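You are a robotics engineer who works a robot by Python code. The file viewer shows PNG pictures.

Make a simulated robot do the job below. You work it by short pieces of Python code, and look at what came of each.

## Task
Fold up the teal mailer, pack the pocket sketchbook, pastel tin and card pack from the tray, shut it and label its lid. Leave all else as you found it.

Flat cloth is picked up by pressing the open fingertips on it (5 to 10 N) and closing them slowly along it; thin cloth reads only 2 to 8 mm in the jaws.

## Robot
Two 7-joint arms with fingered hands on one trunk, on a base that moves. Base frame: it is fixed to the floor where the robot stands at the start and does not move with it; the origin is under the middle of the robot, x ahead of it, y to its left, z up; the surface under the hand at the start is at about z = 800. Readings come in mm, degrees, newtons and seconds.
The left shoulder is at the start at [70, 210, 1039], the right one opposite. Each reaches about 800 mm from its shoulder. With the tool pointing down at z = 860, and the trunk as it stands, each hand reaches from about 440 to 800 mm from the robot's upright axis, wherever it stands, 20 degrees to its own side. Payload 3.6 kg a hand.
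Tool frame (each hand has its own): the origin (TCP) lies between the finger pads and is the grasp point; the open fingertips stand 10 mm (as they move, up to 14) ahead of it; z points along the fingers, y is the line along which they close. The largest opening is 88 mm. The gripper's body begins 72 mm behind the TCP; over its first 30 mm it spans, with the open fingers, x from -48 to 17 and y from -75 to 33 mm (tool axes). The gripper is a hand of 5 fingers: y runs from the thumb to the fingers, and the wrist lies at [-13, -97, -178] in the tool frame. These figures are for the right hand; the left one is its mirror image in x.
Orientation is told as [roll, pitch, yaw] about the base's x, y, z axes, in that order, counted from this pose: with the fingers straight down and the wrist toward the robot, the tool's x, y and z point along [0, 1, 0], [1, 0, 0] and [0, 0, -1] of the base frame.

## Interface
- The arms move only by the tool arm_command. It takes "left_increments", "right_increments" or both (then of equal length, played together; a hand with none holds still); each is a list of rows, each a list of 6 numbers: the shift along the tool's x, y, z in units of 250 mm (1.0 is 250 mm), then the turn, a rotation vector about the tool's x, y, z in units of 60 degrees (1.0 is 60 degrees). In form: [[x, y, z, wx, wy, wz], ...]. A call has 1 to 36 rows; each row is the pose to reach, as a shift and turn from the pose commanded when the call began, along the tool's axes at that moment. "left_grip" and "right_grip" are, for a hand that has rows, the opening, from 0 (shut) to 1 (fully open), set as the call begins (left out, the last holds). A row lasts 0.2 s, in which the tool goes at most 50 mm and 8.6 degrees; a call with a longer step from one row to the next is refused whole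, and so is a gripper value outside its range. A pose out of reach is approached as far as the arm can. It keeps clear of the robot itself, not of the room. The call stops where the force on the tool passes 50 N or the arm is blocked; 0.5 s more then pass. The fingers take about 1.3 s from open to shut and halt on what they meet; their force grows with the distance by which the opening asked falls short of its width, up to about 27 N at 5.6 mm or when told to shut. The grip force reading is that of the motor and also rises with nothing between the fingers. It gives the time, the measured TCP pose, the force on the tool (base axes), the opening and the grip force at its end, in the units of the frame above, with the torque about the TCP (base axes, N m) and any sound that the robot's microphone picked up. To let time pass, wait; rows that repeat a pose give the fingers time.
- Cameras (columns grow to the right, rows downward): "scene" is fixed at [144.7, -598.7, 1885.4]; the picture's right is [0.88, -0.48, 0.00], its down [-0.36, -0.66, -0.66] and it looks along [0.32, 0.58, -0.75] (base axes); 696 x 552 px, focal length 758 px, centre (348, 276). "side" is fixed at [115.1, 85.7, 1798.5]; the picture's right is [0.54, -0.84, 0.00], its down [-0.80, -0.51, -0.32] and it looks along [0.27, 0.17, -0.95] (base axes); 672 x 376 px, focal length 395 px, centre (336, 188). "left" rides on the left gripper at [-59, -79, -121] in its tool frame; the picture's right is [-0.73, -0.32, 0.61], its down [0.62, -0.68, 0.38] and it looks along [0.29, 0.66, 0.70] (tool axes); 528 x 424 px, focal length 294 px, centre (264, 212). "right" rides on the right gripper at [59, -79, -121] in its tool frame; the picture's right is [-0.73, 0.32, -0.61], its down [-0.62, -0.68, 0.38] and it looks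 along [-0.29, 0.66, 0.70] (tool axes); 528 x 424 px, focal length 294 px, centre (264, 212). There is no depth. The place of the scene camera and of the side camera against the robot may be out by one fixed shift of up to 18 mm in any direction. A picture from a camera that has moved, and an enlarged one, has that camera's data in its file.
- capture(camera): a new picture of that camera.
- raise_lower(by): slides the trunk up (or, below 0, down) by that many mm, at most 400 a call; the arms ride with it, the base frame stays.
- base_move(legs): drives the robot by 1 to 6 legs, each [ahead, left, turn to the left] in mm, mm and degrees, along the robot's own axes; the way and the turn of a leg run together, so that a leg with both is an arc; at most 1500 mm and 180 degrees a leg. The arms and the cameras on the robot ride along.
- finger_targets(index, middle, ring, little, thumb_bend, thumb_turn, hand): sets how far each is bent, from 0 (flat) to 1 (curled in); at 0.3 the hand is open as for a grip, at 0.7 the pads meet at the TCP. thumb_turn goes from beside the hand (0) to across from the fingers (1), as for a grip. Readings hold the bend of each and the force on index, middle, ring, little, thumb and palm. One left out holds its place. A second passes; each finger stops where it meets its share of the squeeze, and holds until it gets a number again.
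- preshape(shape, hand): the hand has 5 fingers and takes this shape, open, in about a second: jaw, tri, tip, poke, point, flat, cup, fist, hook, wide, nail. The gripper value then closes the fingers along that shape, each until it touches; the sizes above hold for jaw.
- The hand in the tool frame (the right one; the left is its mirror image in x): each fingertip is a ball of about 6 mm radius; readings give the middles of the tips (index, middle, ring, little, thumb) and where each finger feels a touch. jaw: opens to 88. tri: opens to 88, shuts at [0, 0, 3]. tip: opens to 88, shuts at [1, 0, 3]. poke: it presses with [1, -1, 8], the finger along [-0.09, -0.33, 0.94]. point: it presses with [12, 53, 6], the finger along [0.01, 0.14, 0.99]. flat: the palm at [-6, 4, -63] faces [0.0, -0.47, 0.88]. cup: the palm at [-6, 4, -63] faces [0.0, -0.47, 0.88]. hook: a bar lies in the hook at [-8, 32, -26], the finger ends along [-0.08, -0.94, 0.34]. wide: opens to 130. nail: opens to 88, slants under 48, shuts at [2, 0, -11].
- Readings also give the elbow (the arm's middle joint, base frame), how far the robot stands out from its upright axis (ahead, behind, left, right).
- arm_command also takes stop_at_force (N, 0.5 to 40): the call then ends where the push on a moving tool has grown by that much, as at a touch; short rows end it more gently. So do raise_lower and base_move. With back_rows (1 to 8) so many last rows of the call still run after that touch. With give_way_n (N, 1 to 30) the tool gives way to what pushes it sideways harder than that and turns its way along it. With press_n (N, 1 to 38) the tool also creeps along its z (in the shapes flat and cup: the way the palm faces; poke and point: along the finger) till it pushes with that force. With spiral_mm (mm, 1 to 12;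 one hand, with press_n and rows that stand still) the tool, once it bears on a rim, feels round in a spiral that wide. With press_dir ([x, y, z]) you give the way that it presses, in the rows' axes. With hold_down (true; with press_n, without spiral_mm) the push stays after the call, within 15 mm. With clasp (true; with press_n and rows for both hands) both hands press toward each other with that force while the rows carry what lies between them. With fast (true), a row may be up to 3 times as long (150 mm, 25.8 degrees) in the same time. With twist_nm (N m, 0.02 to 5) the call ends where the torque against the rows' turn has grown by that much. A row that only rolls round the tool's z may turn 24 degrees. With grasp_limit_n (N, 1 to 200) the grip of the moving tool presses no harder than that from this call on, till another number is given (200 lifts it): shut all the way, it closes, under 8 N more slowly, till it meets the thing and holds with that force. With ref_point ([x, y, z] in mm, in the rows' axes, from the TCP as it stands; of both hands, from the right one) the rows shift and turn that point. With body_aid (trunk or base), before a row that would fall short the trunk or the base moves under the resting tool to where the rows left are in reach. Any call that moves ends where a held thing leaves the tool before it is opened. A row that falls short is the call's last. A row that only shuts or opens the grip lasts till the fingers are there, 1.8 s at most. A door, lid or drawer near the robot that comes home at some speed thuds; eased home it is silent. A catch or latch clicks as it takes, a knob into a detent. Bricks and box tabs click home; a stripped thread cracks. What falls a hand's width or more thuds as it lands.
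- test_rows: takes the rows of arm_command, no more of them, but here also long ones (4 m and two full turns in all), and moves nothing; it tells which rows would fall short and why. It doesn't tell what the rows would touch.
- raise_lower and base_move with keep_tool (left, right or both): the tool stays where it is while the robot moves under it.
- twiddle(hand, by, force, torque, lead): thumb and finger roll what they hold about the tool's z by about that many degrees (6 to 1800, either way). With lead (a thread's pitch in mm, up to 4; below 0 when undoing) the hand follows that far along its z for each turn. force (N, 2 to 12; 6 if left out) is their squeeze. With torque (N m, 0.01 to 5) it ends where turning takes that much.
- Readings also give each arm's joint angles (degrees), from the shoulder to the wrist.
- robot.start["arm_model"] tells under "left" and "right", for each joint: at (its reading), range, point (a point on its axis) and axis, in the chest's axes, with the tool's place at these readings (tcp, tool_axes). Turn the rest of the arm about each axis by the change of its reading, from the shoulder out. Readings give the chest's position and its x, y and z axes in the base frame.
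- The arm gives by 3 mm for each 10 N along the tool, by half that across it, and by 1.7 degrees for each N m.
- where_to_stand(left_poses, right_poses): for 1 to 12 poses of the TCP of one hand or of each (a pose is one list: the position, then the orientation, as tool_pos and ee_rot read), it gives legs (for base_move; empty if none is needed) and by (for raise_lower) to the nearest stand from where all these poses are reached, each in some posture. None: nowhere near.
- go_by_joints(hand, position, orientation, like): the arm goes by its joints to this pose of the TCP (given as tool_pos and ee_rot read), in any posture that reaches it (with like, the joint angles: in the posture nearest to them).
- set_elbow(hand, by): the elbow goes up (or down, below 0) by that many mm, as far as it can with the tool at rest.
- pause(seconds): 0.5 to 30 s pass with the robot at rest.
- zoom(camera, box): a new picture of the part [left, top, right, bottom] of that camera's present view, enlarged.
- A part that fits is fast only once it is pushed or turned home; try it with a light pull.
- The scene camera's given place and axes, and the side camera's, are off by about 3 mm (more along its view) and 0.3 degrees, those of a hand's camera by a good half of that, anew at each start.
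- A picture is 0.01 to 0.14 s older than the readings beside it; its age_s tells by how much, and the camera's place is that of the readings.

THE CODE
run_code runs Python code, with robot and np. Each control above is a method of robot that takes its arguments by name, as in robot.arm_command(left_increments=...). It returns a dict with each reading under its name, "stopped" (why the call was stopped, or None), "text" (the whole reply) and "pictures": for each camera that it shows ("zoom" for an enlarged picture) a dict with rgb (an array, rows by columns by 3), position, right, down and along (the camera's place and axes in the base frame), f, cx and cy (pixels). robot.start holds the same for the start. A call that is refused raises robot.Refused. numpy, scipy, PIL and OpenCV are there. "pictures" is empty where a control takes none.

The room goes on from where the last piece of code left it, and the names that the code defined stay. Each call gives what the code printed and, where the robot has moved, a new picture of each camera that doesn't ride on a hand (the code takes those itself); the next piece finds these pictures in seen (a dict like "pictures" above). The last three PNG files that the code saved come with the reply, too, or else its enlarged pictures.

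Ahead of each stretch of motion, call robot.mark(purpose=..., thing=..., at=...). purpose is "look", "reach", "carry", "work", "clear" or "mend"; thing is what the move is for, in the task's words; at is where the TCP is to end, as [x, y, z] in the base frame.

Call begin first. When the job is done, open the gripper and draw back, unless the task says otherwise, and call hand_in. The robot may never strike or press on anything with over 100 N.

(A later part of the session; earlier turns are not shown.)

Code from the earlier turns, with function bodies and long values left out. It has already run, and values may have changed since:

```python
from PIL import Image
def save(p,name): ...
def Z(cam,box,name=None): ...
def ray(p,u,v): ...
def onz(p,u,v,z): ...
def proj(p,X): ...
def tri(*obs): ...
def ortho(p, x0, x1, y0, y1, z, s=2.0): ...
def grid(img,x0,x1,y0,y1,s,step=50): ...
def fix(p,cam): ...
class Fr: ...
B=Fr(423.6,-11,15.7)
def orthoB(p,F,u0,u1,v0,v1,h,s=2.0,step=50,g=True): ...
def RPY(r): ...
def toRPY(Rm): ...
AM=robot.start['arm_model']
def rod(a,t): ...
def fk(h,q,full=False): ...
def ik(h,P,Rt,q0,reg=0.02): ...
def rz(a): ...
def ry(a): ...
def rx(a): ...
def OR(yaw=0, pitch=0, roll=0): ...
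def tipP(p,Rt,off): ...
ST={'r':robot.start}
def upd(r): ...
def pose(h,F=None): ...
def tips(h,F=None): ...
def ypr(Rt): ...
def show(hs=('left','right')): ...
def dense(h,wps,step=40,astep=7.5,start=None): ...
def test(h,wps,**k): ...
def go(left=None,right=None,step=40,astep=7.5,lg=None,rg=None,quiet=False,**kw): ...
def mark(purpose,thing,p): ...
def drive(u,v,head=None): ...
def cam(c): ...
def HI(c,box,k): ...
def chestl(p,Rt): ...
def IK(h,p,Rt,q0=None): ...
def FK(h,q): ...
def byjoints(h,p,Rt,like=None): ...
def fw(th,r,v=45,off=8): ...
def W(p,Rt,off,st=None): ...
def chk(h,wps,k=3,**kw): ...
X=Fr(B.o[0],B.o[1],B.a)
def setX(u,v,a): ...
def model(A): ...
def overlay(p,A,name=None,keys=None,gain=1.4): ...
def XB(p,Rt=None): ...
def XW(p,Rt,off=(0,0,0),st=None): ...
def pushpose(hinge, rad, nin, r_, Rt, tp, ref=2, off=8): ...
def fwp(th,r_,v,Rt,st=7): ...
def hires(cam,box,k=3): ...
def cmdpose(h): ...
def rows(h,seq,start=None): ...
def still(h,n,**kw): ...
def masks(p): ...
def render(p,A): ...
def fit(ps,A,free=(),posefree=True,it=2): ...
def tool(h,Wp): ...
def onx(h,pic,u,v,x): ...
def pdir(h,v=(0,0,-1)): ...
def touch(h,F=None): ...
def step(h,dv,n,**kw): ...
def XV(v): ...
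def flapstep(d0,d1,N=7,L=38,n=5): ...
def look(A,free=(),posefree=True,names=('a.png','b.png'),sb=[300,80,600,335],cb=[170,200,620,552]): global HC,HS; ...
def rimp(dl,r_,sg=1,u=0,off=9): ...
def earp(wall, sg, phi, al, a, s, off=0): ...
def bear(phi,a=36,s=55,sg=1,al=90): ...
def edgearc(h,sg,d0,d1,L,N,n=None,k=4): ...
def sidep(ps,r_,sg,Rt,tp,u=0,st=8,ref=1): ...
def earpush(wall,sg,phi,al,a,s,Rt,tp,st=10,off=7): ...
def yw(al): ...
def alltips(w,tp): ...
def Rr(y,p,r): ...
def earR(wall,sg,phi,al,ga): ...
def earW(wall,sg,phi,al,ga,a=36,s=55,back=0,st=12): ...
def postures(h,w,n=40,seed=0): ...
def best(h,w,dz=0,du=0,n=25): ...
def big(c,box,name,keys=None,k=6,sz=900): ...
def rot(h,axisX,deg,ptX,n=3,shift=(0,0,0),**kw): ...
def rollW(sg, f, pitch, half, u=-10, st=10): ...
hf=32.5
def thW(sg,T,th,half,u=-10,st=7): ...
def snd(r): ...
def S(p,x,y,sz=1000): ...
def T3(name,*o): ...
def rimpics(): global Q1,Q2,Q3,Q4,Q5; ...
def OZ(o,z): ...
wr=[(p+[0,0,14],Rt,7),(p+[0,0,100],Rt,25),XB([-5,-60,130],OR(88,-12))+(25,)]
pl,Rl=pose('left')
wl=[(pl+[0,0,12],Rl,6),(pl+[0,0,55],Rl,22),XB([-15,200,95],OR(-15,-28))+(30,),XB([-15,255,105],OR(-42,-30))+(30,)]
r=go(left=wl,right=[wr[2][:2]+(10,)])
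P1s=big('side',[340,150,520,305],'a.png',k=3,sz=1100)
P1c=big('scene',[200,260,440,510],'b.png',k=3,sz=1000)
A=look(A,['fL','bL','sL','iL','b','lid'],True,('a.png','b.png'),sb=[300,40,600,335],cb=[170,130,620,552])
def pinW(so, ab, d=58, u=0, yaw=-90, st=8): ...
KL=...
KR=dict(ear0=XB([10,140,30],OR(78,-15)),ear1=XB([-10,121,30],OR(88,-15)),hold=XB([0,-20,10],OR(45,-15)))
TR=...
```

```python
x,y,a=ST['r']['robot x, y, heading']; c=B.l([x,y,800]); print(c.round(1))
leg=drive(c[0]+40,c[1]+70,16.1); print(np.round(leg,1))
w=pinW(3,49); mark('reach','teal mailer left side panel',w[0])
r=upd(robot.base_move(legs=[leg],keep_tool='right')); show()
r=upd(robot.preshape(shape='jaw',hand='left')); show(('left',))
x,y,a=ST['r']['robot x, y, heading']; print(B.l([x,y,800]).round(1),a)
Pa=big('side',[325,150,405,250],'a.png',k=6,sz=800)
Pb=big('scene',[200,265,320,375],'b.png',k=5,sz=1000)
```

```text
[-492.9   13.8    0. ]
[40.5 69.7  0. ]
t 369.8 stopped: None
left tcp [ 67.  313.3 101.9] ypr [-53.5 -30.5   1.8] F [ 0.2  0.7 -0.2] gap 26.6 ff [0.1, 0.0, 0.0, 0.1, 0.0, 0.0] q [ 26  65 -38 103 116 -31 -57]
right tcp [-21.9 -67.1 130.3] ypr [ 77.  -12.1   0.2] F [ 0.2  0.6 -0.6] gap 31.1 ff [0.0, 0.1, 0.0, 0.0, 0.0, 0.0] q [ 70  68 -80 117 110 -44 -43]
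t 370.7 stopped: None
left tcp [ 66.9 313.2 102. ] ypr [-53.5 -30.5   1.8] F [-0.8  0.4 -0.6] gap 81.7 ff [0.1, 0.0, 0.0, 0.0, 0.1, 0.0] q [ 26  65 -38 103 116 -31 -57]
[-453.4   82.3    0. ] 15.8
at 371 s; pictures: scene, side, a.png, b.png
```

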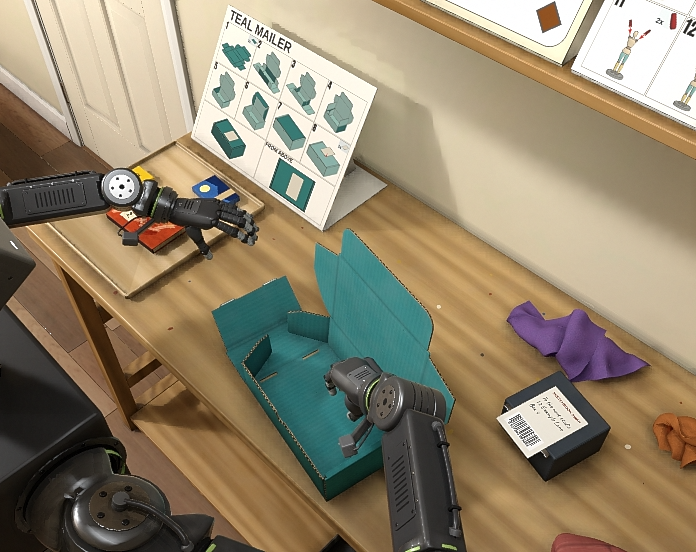

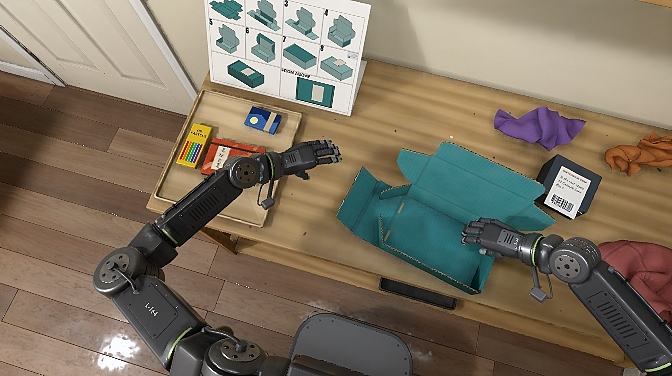

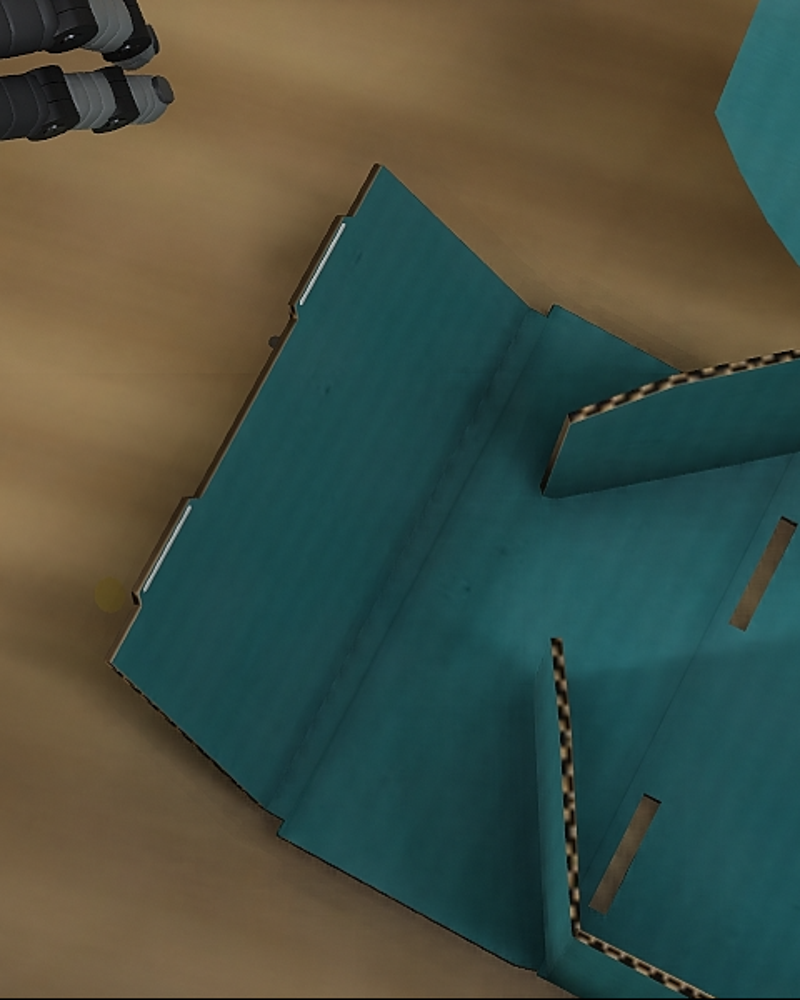

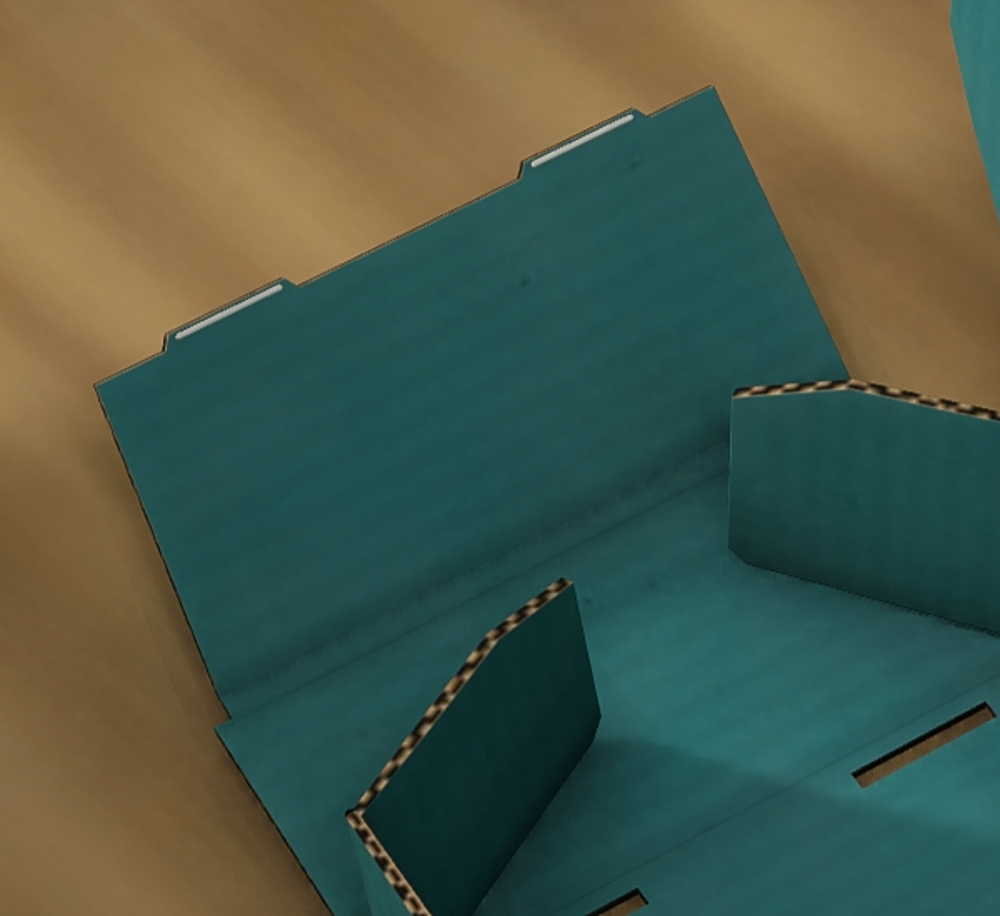

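```python
e1=T3('edge front',S(Pa,110,660,800),S(Pb,95,385)); e2=T3('edge back',S(Pa,380,166,800),S(Pb,712,87))
T3('rim front',S(Pa,280,836,800),S(Pb,216,730)); T3('front ear tip',S(Pa,556,640,800),S(Pb,568,580)); T3('back ear tip',S(Pa,570,416,800),S(Pb,735,394))
wp=pinW(3,49,u=-45); print(X.l(B.w(wp[0])).round(1))
LT=np.array([-36,31,-14.])
def litW(al,s,off,yaw,z=46,st=7):
    a=np.radians(al); p=[85-s*np.sin(a)+off*np.cos(a),121+s*np.cos(a)+off*np.sin(a),z]
    return XW(p,OR(yaw,-6),LT,st=st)
wl=[pinW(3,49,d=105,u=-45,st=25),pinW(3,49,d=56,u=-45,st=12)]
wr=[litW(40,70,14,70,z=112,st=25),litW(40,70,14,70,z=46,st=17)]
wr[0]=(wr[0][0],wr[0][1],30)
test('left',wl); test('right',wr); chk('left',wl); chk('right',wr)
print(pose('right',X)[0].round(),X.l(B.w(wr[0][0])).round())
```

```text
edge front [-73.7 251.4  61.8] [0.8 0.8]
edge back [ 73.2 251.3  62.9] [0.7 0.7]
rim front [-81.1 198.2   7.3] [0.3 0.3]
front ear tip [-16.  157.4  57.1] [0.1 0.1]
back ear tip [ 36.8 179.5  58.3] [0.9 0.9]
[-45.  239.9  50. ]
left 12 every row is in reach
left fingertips at the last pose, as now bent (base frame): [[356.0, 175.0, 880.0], [370.0, 175.0, 880.0], [384.0, 177.0, 883.0], [397.0, 190.0, 896.0], [351.0, 247.0, 816.0]]
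right 12 every row is in reach
right fingertips at the last pose, as now bent (base frame): [[416.0, 170.0, 829.0], [431.0, 165.0, 829.0], [443.0, 163.0, 832.0], [456.0, 160.0, 842.0], [410.0, 127.0, 824.0]]
[ 58. 306. 100.] [ 24.  61. -33.  99. 121. -40. -66.] 0.0
[ 31. 285.  93.] [ 28.  53. -33.  88. 130. -64. -82.] 0.0
[  3. 263.  86.] [ 42.  49. -52.  76. 141. -81. -96.] 0.0
[ -0. 245.  63.] [  44.   48.  -59.   76.  144.  -77. -100.] 0.0
[-15. -40. 126.] [ 71.  64. -82. 117. 102. -42. -32.] 0.0
[  6.  43. 112.] [ 71.  48. -83. 115.  77. -43.  -2.] 0.0
[ 27. 125.  99.] [ 70.  31. -83. 106.  61. -49.  18.] 0.0
[ 34. 153.  62.] [ 66.  25. -85. 100.  54. -48.  21.] 0.0
[ -6. -59. 130.] [  7. 168.  95.]
at 371 s; pictures: scene, side
```

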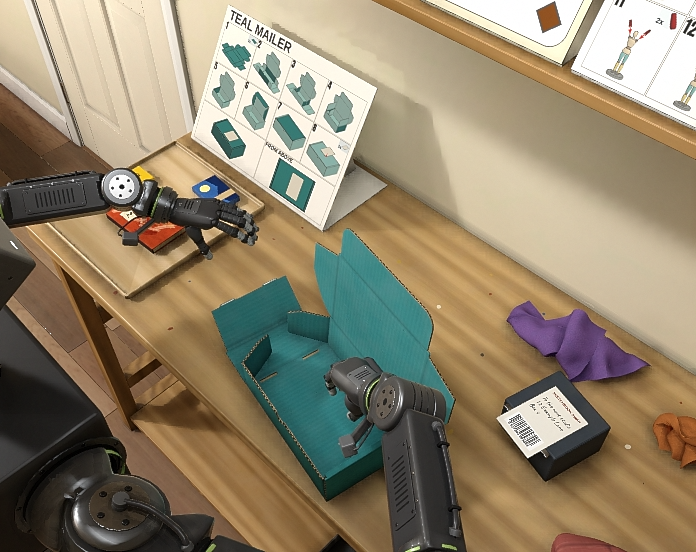

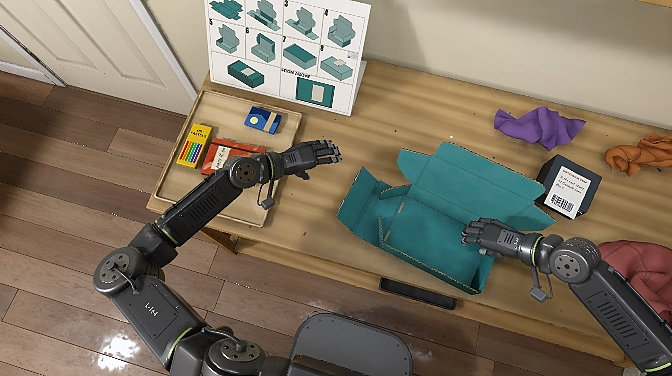

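```python
mark('reach','teal mailer left side panel and ears',wr[1][0])
r=go(left=wl,right=wr[:1],lg=0.35,rg=0.6); snd(r)
if not r.get('stopped'):
    r=go(left=[wl[1]],right=[wr[1][:2]+(11,)],lg=0,grasp_limit_n=18); snd(r)
print(tips('left',X).round(1),touch('left')); print(tips('right',X).round(1),touch('right'))
Pa=big('side',[325,150,425,270],'a.png',k=5,sz=800)
Pb=big('scene',[190,245,360,395],'b.png',k=4,sz=1100)
```

```text
t 373.8 stopped: None
left tcp [ -2.  233.1  49. ] ypr [-101.3  -41.     0. ] F [-0.3 -0.6 -0.3] gap 31.0 ff [0.0, 0.1, 0.0, 0.0, 0.0, 0.0] q [  41   47  -57   77  141  -76 -100]
right tcp [ 35.1 155.1  96.7] ypr [58.7 -6.   0.2] F [-0.8  0.2 -0.2] gap 53.6 ff [0.0, 0.0, 0.0, 0.1, 0.1, 0.0] q [ 73  25 -87 103  58 -49  25]
SOUND: []
t 375.8 stopped: None
left tcp [ -5.6 231.9  47.7] ypr [-101.7  -41.     0.2] F [ 0.7 -0.4  0.3] gap 0.0 ff [9.3, 4.8, 3.6, 1.1, 18.3, 0.0] q [  41   47  -57   76  141  -76 -101]
right tcp [ 34.6 151.6  26.1] ypr [59.2 -5.9 -0.2] F [-0.4  0.1  0.9] gap 53.6 ff [0.0, 0.0, 0.0, 0.0, 0.1, 0.0] q [ 66  24 -90  97  51 -42  23]
SOUND: []
[[-53.3 234.5  46.5]
 [-37.6 234.7  47. ]
 [-24.  236.   48.3]
 [-12.2 244.2  55.8]
 [-48.6 243.3  41. ]] [[-54.2, 236.4, 42.7], [-36.9, 238.4, 43.6], [-25.3, 239.0, 45.0], [-11.6, 247.6, 52.9], [-48.6, 240.3, 43.0]]
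[[ 13.9 198.8  26.8]
 [ 27.  195.7  27.3]
 [ 40.2 190.4  29.4]
 [ 51.1 186.1  39.6]
 [ -3.8 136.5  19.7]] []
at 376 s; pictures: scene, side, a.png, b.png
```

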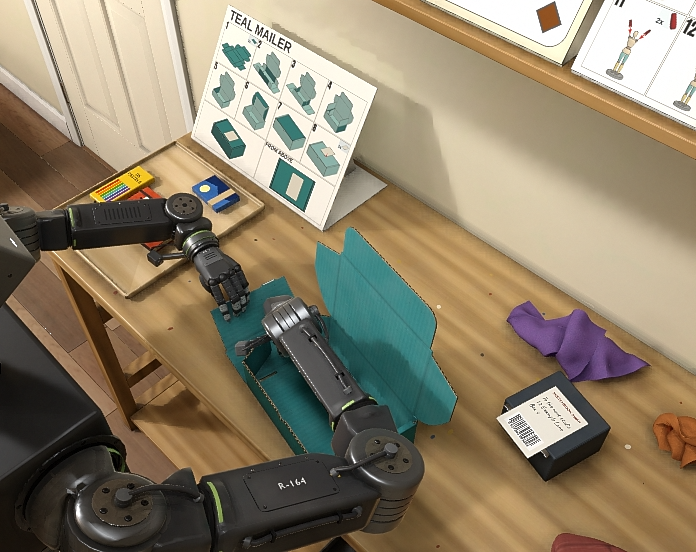

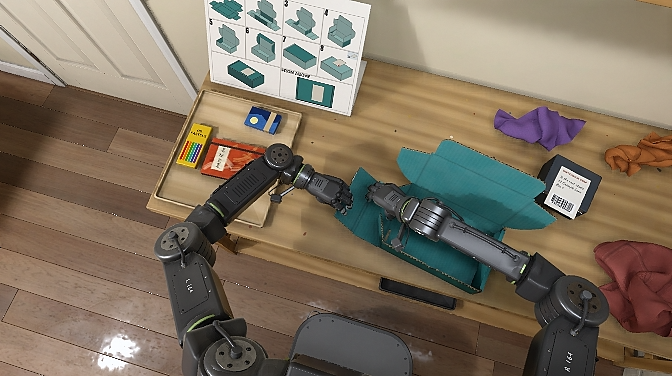

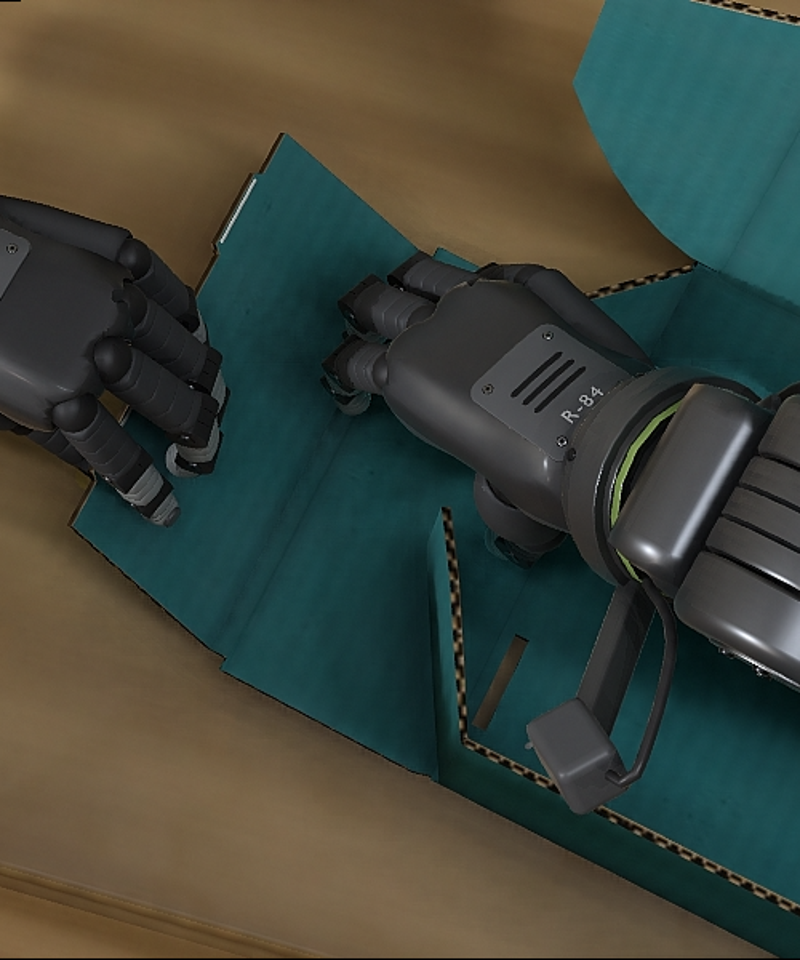

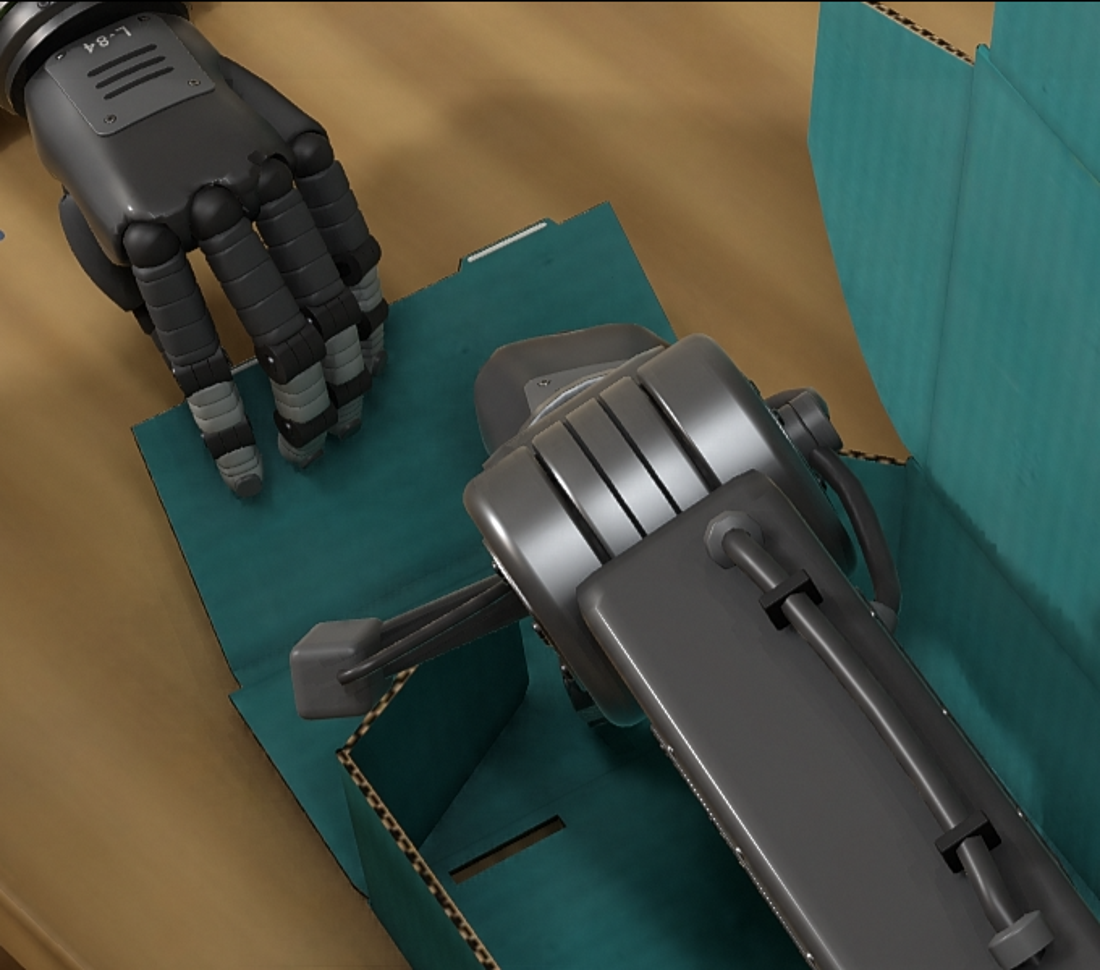

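```python
print('front tip',OZ(S(Pa,445,510,800),57)); T3('front corner',S(Pa,464,742,800),S(Pb,342,752,1100)); T3('back corner',S(Pa,695,266,800),S(Pb,910,460,1100)); T3('rim front',S(Pa,225,672,800),S(Pb,231,697,1100))
print(ST['r']['right_fingertips'])
p=cam('right'); Image.fromarray(np.asarray(p['rgb'])).resize((1056,848)).save('c.png'); Pr=p
A=look(A,['b'],True,None,sb=[300,40,600,335],cb=[170,130,620,552]); print(X.uva)
```

```text
front tip [-15.2 157.6  57. ]
front corner [-81.4 121.4  74.2] [0. 0.]
back corner [ 87.  122.7  72.4] [0.2 0.2]
rim front [-81.9 197.4   8.4] [0.2 0.2]
[[4.5, 32.0, 2.6], [-8.9, 33.6, 2.3], [-23.1, 33.3, 0.2], [-34.9, 33.9, -9.9], [0.2, -33.0, 3.0]]
uva [ -4.2 -10.9 -10.7] {'f': 87.5, 'lL': 1.9, 'bL': 46.3, 'iL': 46.5, 'sL': 2.4, 'fL': 62.8, 'b': 84.6, 'lid': -0.8, 'fR': 90.0, 'bR': 90.0, 'iR': 180.0, 'sR': 90.0} 15041
(np.float64(-4.221410805166559), np.float64(-10.881146755537483), np.float64(-10.652726131821797))
at 376 s; pictures: c.png
```

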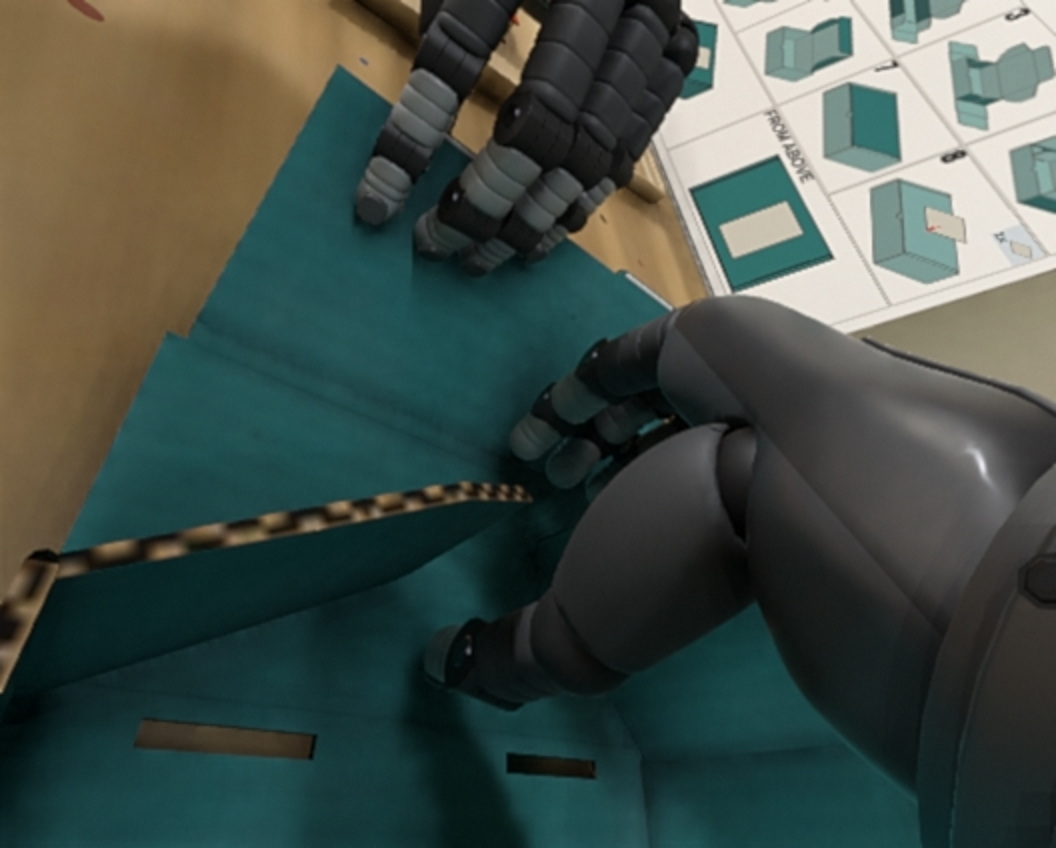

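```python
LT=np.array(ST['r']['right_fingertips'][3])
def litW(al,s,off,yaw,z=41,st=7):
    a=np.radians(al); p=[83-s*np.sin(a)+off*np.cos(a),121+s*np.cos(a)+off*np.sin(a),z]
    return XW(p,OR(yaw,-6),LT,st=st)
wr=[litW(42,69,8,70),litW(50,69.5,7.5,70),litW(58,70,7.5,70),litW(66,70.5,7.5,70),litW(74,71,7.5,71,st=5),litW(80,68,7.5,85,st=5)]
mark('work','teal mailer left ears',XB([-16,121,29]))
r=go(right=wr,astep=4); print(tips('right',X).round(1),touch('right'))
p=cam('right'); Image.fromarray(np.asarray(p['rgb'])).resize((1056,848)).save('c.png'); Pr=p
Pa=big('side',[325,150,425,270],'a.png',k=5,sz=800)
```

```text
t 379.6 stopped: None
right tcp [ -3.9 102.5  28.6] ypr [74.3 -6.1 -0.1] F [2.1 1.3 0.5] gap 53.5 ff [1.4, 3.0, 0.0, 0.3, 0.1, 0.0] q [ 72  35 -97 105  71 -34  -1]
[[-22.6 145.3  29.5]
 [ -9.  142.2  28.9]
 [  5.3 142.4  32. ]
 [ 16.9 141.6  42. ]
 [-23.7  79.1  22.1]] [[-25.8, 138.1, 67.1], [-11.9, 140.5, 29.0], None, [19.9, 125.6, 68.6], None]
at 380 s; pictures: scene, side, c.png, a.png
```

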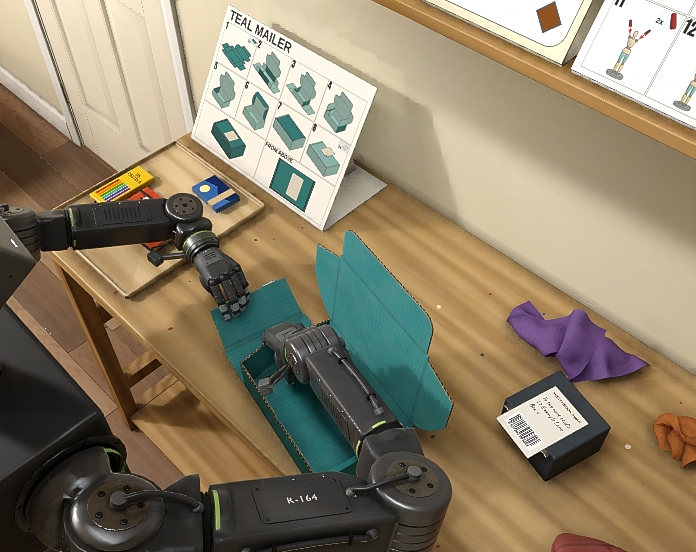

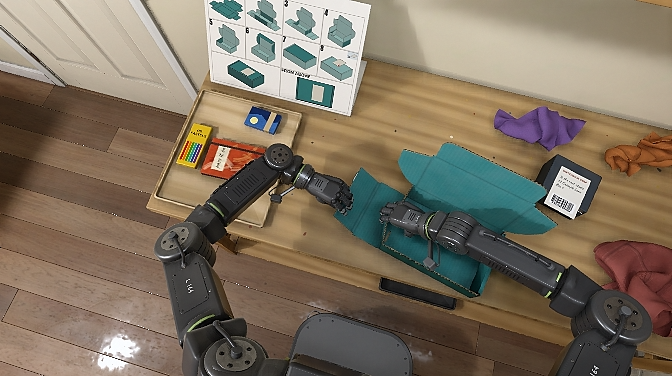

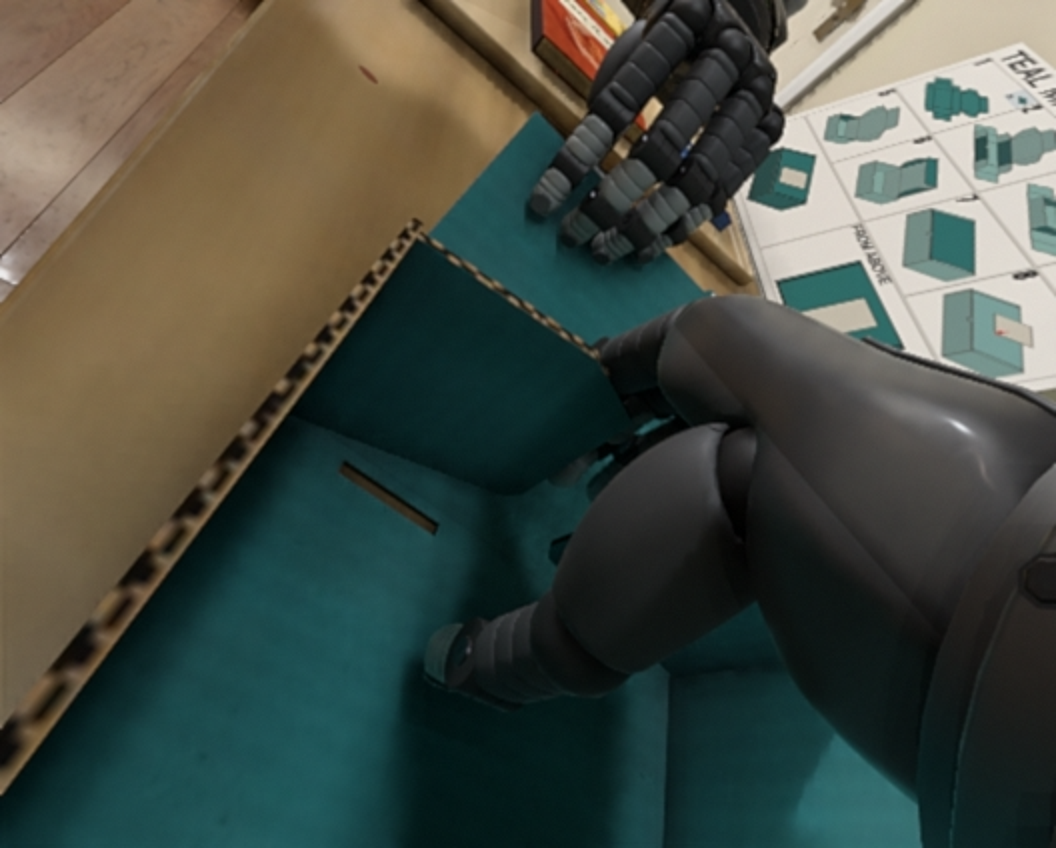

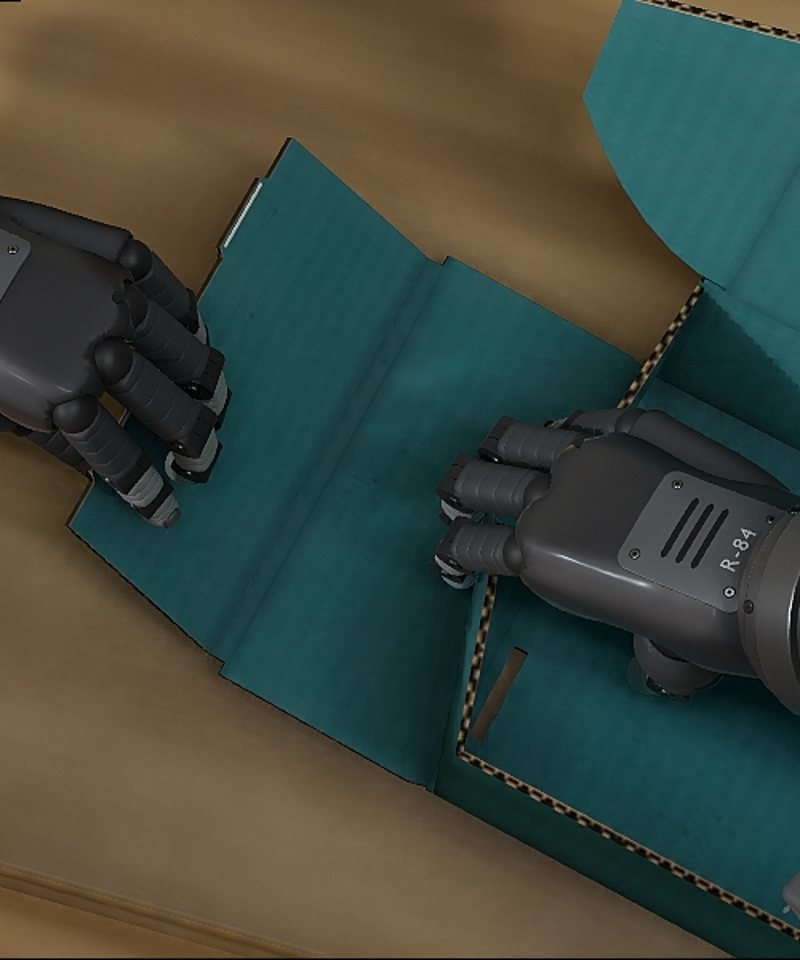

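```python
r=go(right=[XB([-16,119,29],OR(86,-8))+(2.5,)],rg=0,grasp_limit_n=22); print(tips('right',X).round(1),touch('right'))
r=still('right',4,press_n=7,hold_down=True,press_dir=pdir('right')); print(tips('right',X).round(1),touch('right')); show(('left',))
p=cam('right'); Image.fromarray(np.asarray(p['rgb'])).resize((1056,848)).save('c.png'); Pr=p
A.update(fL=90,bL=88); A=look(A,['b','sL','iL'],True,None,sb=[300,40,600,335],cb=[170,130,620,552])
Pa=big('side',[325,150,425,270],'a.png',keys=['f','b','fL','bL','sL','iL'],k=5,sz=800)
```

```text
t 381.0 stopped: None
right tcp [  2.4 109.3  29.3] ypr [75.1 -8.1  0.4] F [2.2 0.5 0.7] gap 31.9 ff [0.0, 1.7, 0.3, 0.1, 0.0, 0.0] q [ 71  34 -97 103  74 -32  -6]
[[-18.2 151.9  30.1]
 [ -5.7 135.2  27.4]
 [  8.1 134.4  31.5]
 [ 22.7 150.6  43.6]
 [-17.2 100.5  23.5]] [None, [-9.7, 133.7, 27.6], [7.9, 129.3, 31.7], None, None]
t 382.9 stopped: None
right tcp [  3.  109.   24.3] ypr [75.1 -8.1  0.4] F [1.3 0.6 1.3] gap 4.2 ff [4.4, 0.2, 0.5, 0.0, 6.4, 0.0] q [ 71  34 -97 102  74 -31  -6]
[[-18.4 140.3  24.5]
 [ -7.7 113.5  22.3]
 [  8.1 124.8  26.6]
 [ 22.7 146.6  39.3]
 [-16.5 130.   30.3]] [[-17.3, 137.2, 25.6], None, [8.2, 120.2, 26.0], None, [-16.4, 131.5, 30.1]]
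t 382.9 stopped: None
left tcp [ -6.  231.8  47.8] ypr [-101.9  -41.     0.3] F [-1.7 -0.4  0.8] gap 0.0 ff [7.4, 5.2, 3.9, 1.9, 18.1, 0.1] q [  41   47  -57   76  141  -76 -101]
uva [-15.5 -10.7 -13.6] {'f': 87.5, 'lL': 1.9, 'bL': 88.0, 'iL': 40.2, 'sL': 1.2, 'fL': 90.0, 'b': 85.7, 'lid': -0.8, 'fR': 90.0, 'bR': 90.0, 'iR': 180.0, 'sR': 90.0} 15263
at 383 s; pictures: scene, side, c.png, a.png
```

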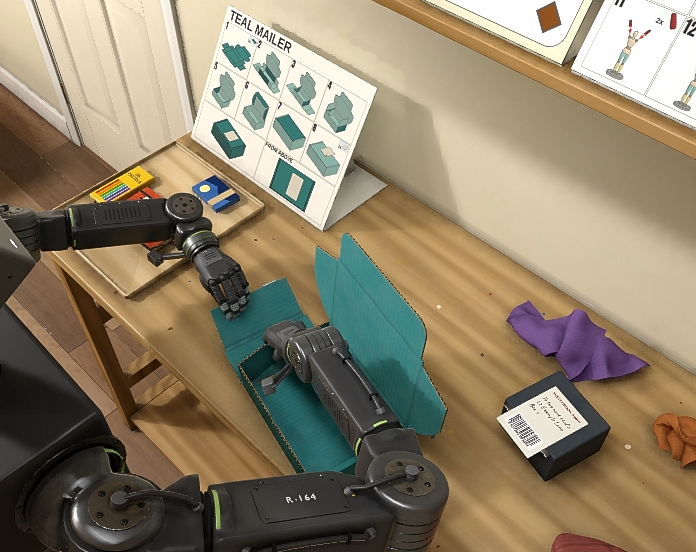

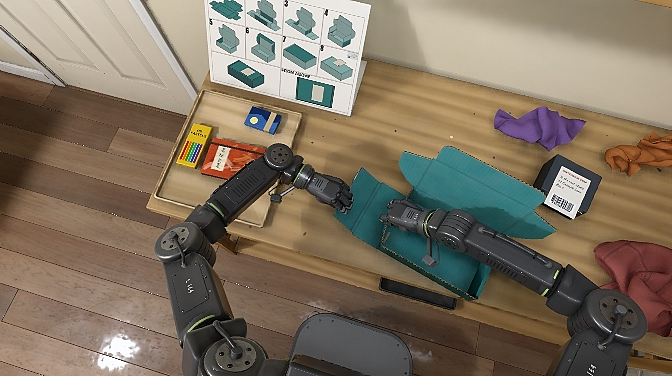

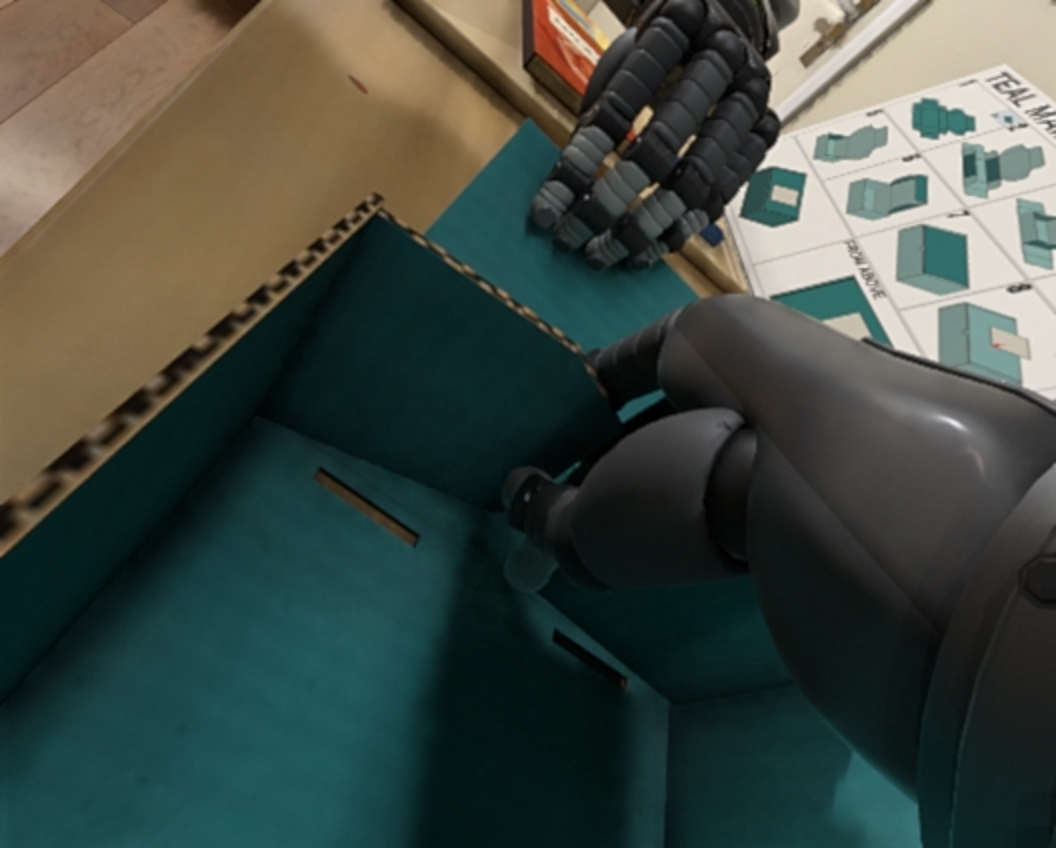

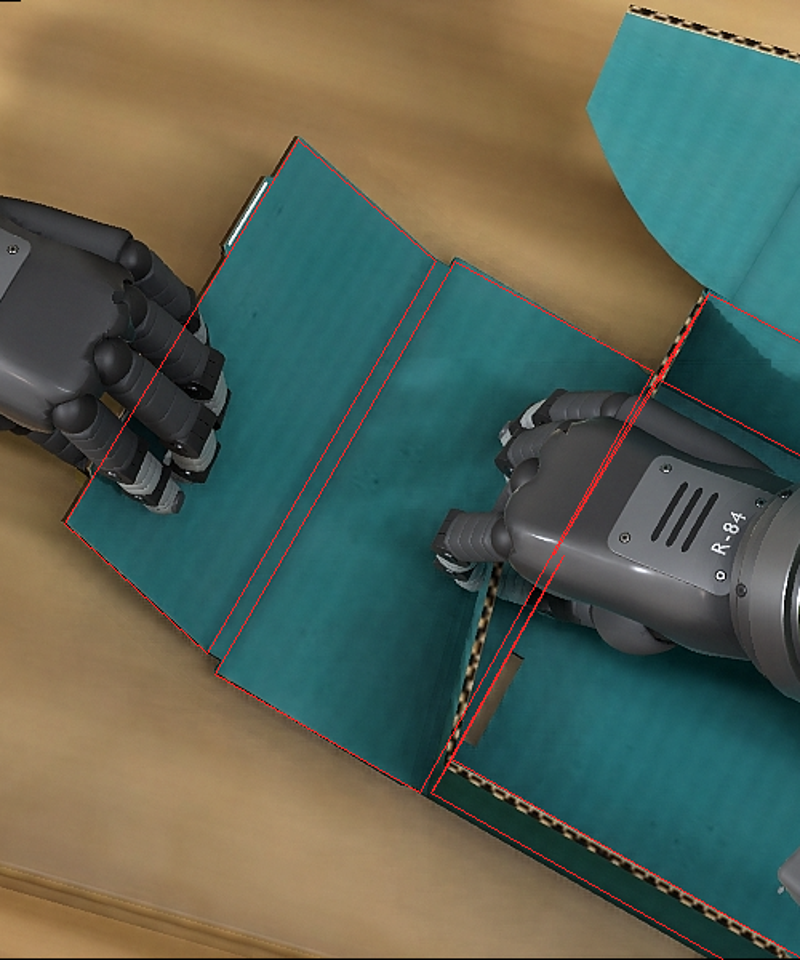

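```python
print(tips('right',X).round(1),touch('right')); print(tips('left',X).round(1),pose('left',X)[0].round(1),np.round(ypr(pose('left',X)[1]),1))
r=step('right',XV([2.5,-12,0]),4); print(tips('right',X).round(1),touch('right')); show(('left',))
p=cam('right'); Image.fromarray(np.asarray(p['rgb'])).resize((1056,848)).save('c.png'); Pr=p
A=look(A,['b','sL','iL'],True,None,sb=[300,40,600,335],cb=[170,130,620,552])
Pa=big('side',[325,150,425,270],'a.png',keys=['f','b','fL','bL','sL','iL'],k=5,sz=800)
```

```text
[[-14.6 141.7  24.5]
 [ -2.4 115.5  22.3]
 [ 12.8 127.5  26.6]
 [ 26.2 150.1  39.3]
 [-12.1 131.5  30.3]] [[-13.3, 138.7, 25.6], None, [13.1, 122.9, 26.0], None, [-12.1, 133.1, 30.1]]
[[-48.5 234.7  46.5]
 [-38.9 235.6  46. ]
 [-24.2 237.4  48.7]
 [-12.6 245.6  56. ]
 [-48.  244.4  40.3]] [-47.7 238.   47.8] [-88.3 -41.    0.3]
t 384.4 stopped: None
right tcp [ 2.7 96.6 25.1] ypr [75.1 -8.2  0.4] F [-0.8  0.1  2.2] gap 1.4 ff [9.0, 0.0, 0.5, 0.0, 9.7, 0.1] q [ 71  36 -97 103  76 -31  -8]
[[-11.5 130.7  25.3]
 [  0.4 101.   23.2]
 [ 15.6 114.4  27.4]
 [ 28.5 134.6  38.6]
 [-10.6 121.   31.1]] [[-12.0, 127.2, 26.2], None, [15.9, 110.1, 26.3], None, [-9.6, 122.6, 31.5]]
t 384.4 stopped: None
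left tcp [ -5.8 231.5  47.8] ypr [-101.8  -41.     0.3] F [-1.  -0.2  0.1] gap 0.0 ff [9.6, 4.6, 3.7, 1.5, 18.3, 0.1] q [  41   47  -57   76  141  -76 -101]
uva [-13.5 -11.3 -13. ] {'f': 87.5, 'lL': 1.9, 'bL': 88.0, 'iL': 38.9, 'sL': 0.5, 'fL': 90.0, 'b': 85.8, 'lid': -0.8, 'fR': 90.0, 'bR': 90.0, 'iR': 180.0, 'sR': 90.0} 15753
at 384 s; pictures: scene, side, c.png, a.png
```

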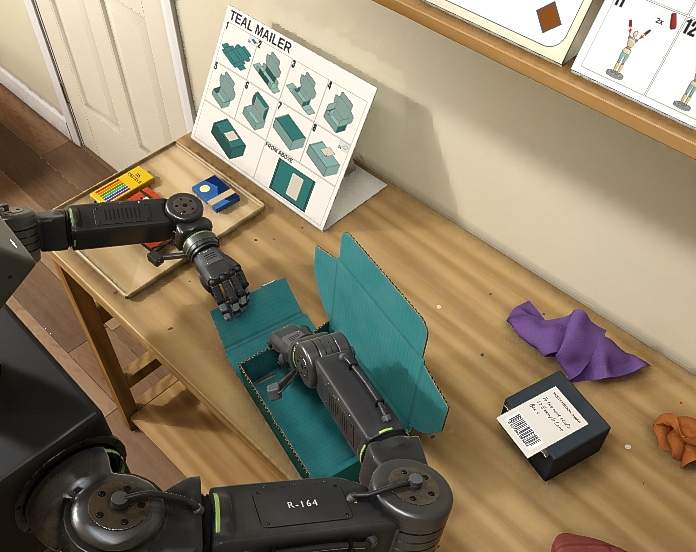

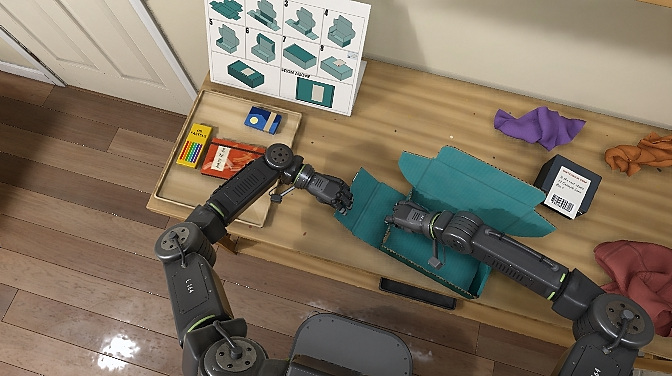

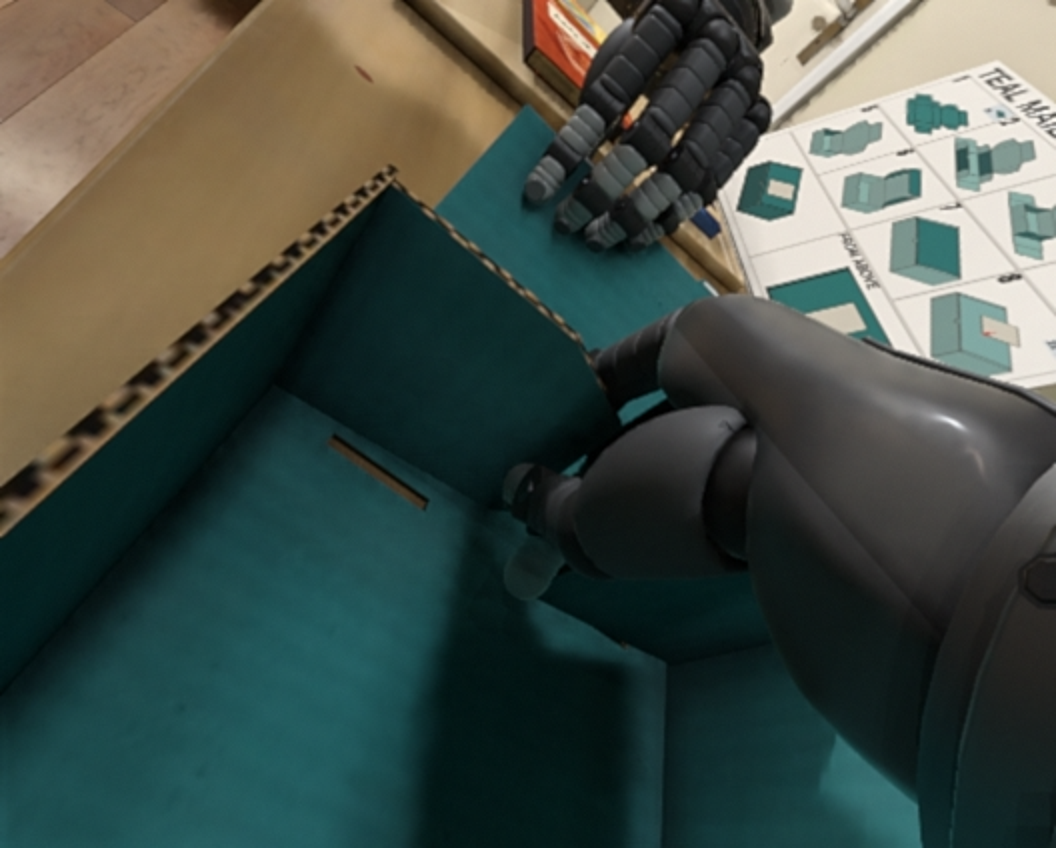

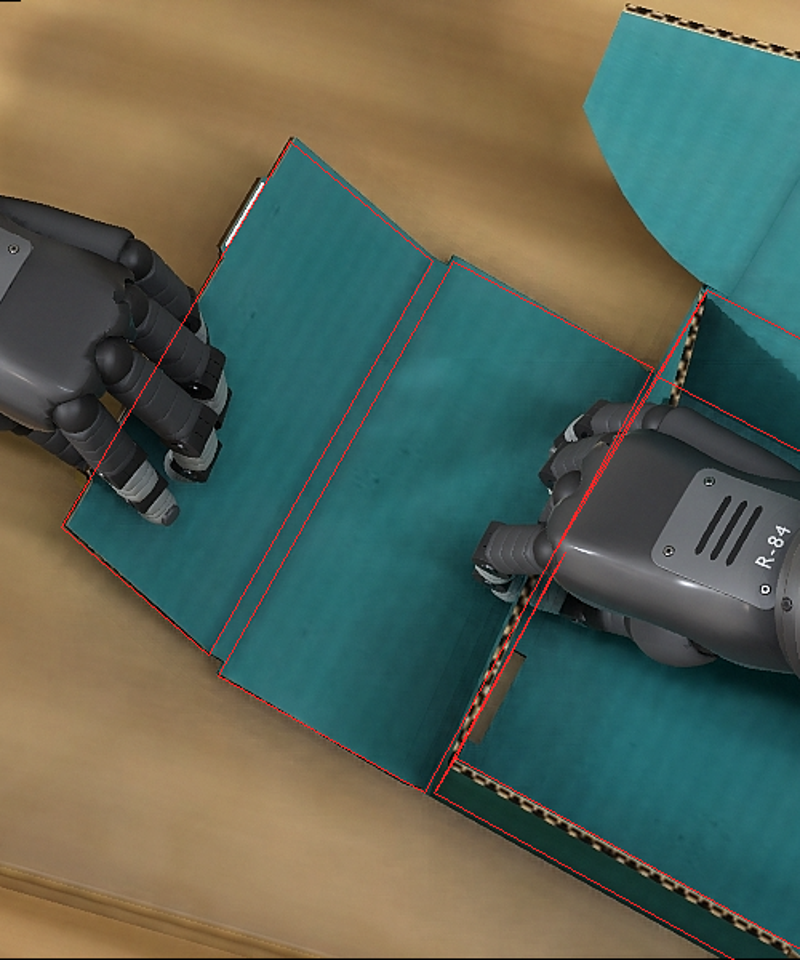

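```python
def pinW(so,ab,d=56,u=-47.5,yaw=-88.5,st=8):
    a,b=np.radians([so,ab]); m=(a+b)/2
    p=np.array([u,124+74.5*np.cos(a)+6*np.cos(m)+(d-6)*np.cos(b),2+74.5*np.sin(a)+6*np.sin(m)+(d-6)*np.sin(b)])
    return XW(p,OR(yaw,ab-88),(0,-2,3),st=st)
print(X.l(B.w(pinW(2,47)[0])).round(1),pose('left',X)[0].round(1))
wl=[pinW(s,47+(s-2)*26/44,st=9) for s in (8,14,20,26,33,40,46)]
mark('work','teal mailer left side panel',wl[-1][0])
p,Rt=pose('right')
r=go(left=wl,right=[(p+XV([0.5,-2,-1]),Rt,1)]); snd(r); print(tips('left',X).round(1),touch('left'),touch('right'))
A.update(sL=46,iL=27,bL=100); A=look(A,['sL','iL'],True,None,sb=[300,40,600,335],cb=[170,130,620,552])
Pa=big('side',[325,150,425,270],'a.png',keys=['f','b','fL','bL','sL','iL'],k=5,sz=800)
p=cam('right'); Image.fromarray(np.asarray(p['rgb'])).resize((1056,848)).save('c.png'); Pr=p
```

```text
[-47.5 238.5  47.2] [-47.  238.3  47.8]
t 387.9 stopped: None
left tcp [-13.8 187.6 111.3] ypr [-101.1  -15.1   -0.4] F [-1.9 -0.6 -2.5] gap 0.0 ff [7.8, 5.7, 2.7, 1.9, 17.3, 0.1] q [ 60  50 -68 102 116 -64 -64]
right tcp [ 2.2 95.2 25.1] ypr [74.9 -8.3  0.4] F [1.  0.2 3.4] gap 0.3 ff [12.0, 1.3, 0.4, 0.0, 12.3, 0.0] q [ 71  36 -97 103  76 -31  -8]
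SOUND: []
[[-46.7 191.9 108.4]
 [-36.2 192.4 108.5]
 [-21.7 194.2 112. ]
 [ -9.2 198.2 120.9]
 [-45.3 202.4 106.8]] [[-45.6, 194.4, 107.8], [-36.6, 194.7, 107.1], [-21.5, 197.9, 111.2], [-9.1, 201.0, 119.3], [-44.6, 198.2, 107.9]] [[-12.6, 127.8, 25.8], [-5.2, 124.2, 57.6], [16.1, 107.0, 26.3], None, [-11.0, 123.3, 31.2]]
uva [ -8.1 -11.4 -11.6] {'f': 87.5, 'lL': 1.9, 'bL': 100.0, 'iL': 32.8, 'sL': 41.1, 'fL': 90.0, 'b': 85.8, 'lid': -0.8, 'fR': 90.0, 'bR': 90.0, 'iR': 180.0, 'sR': 90.0} 17065
at 388 s; pictures: scene, side, a.png, c.png
```

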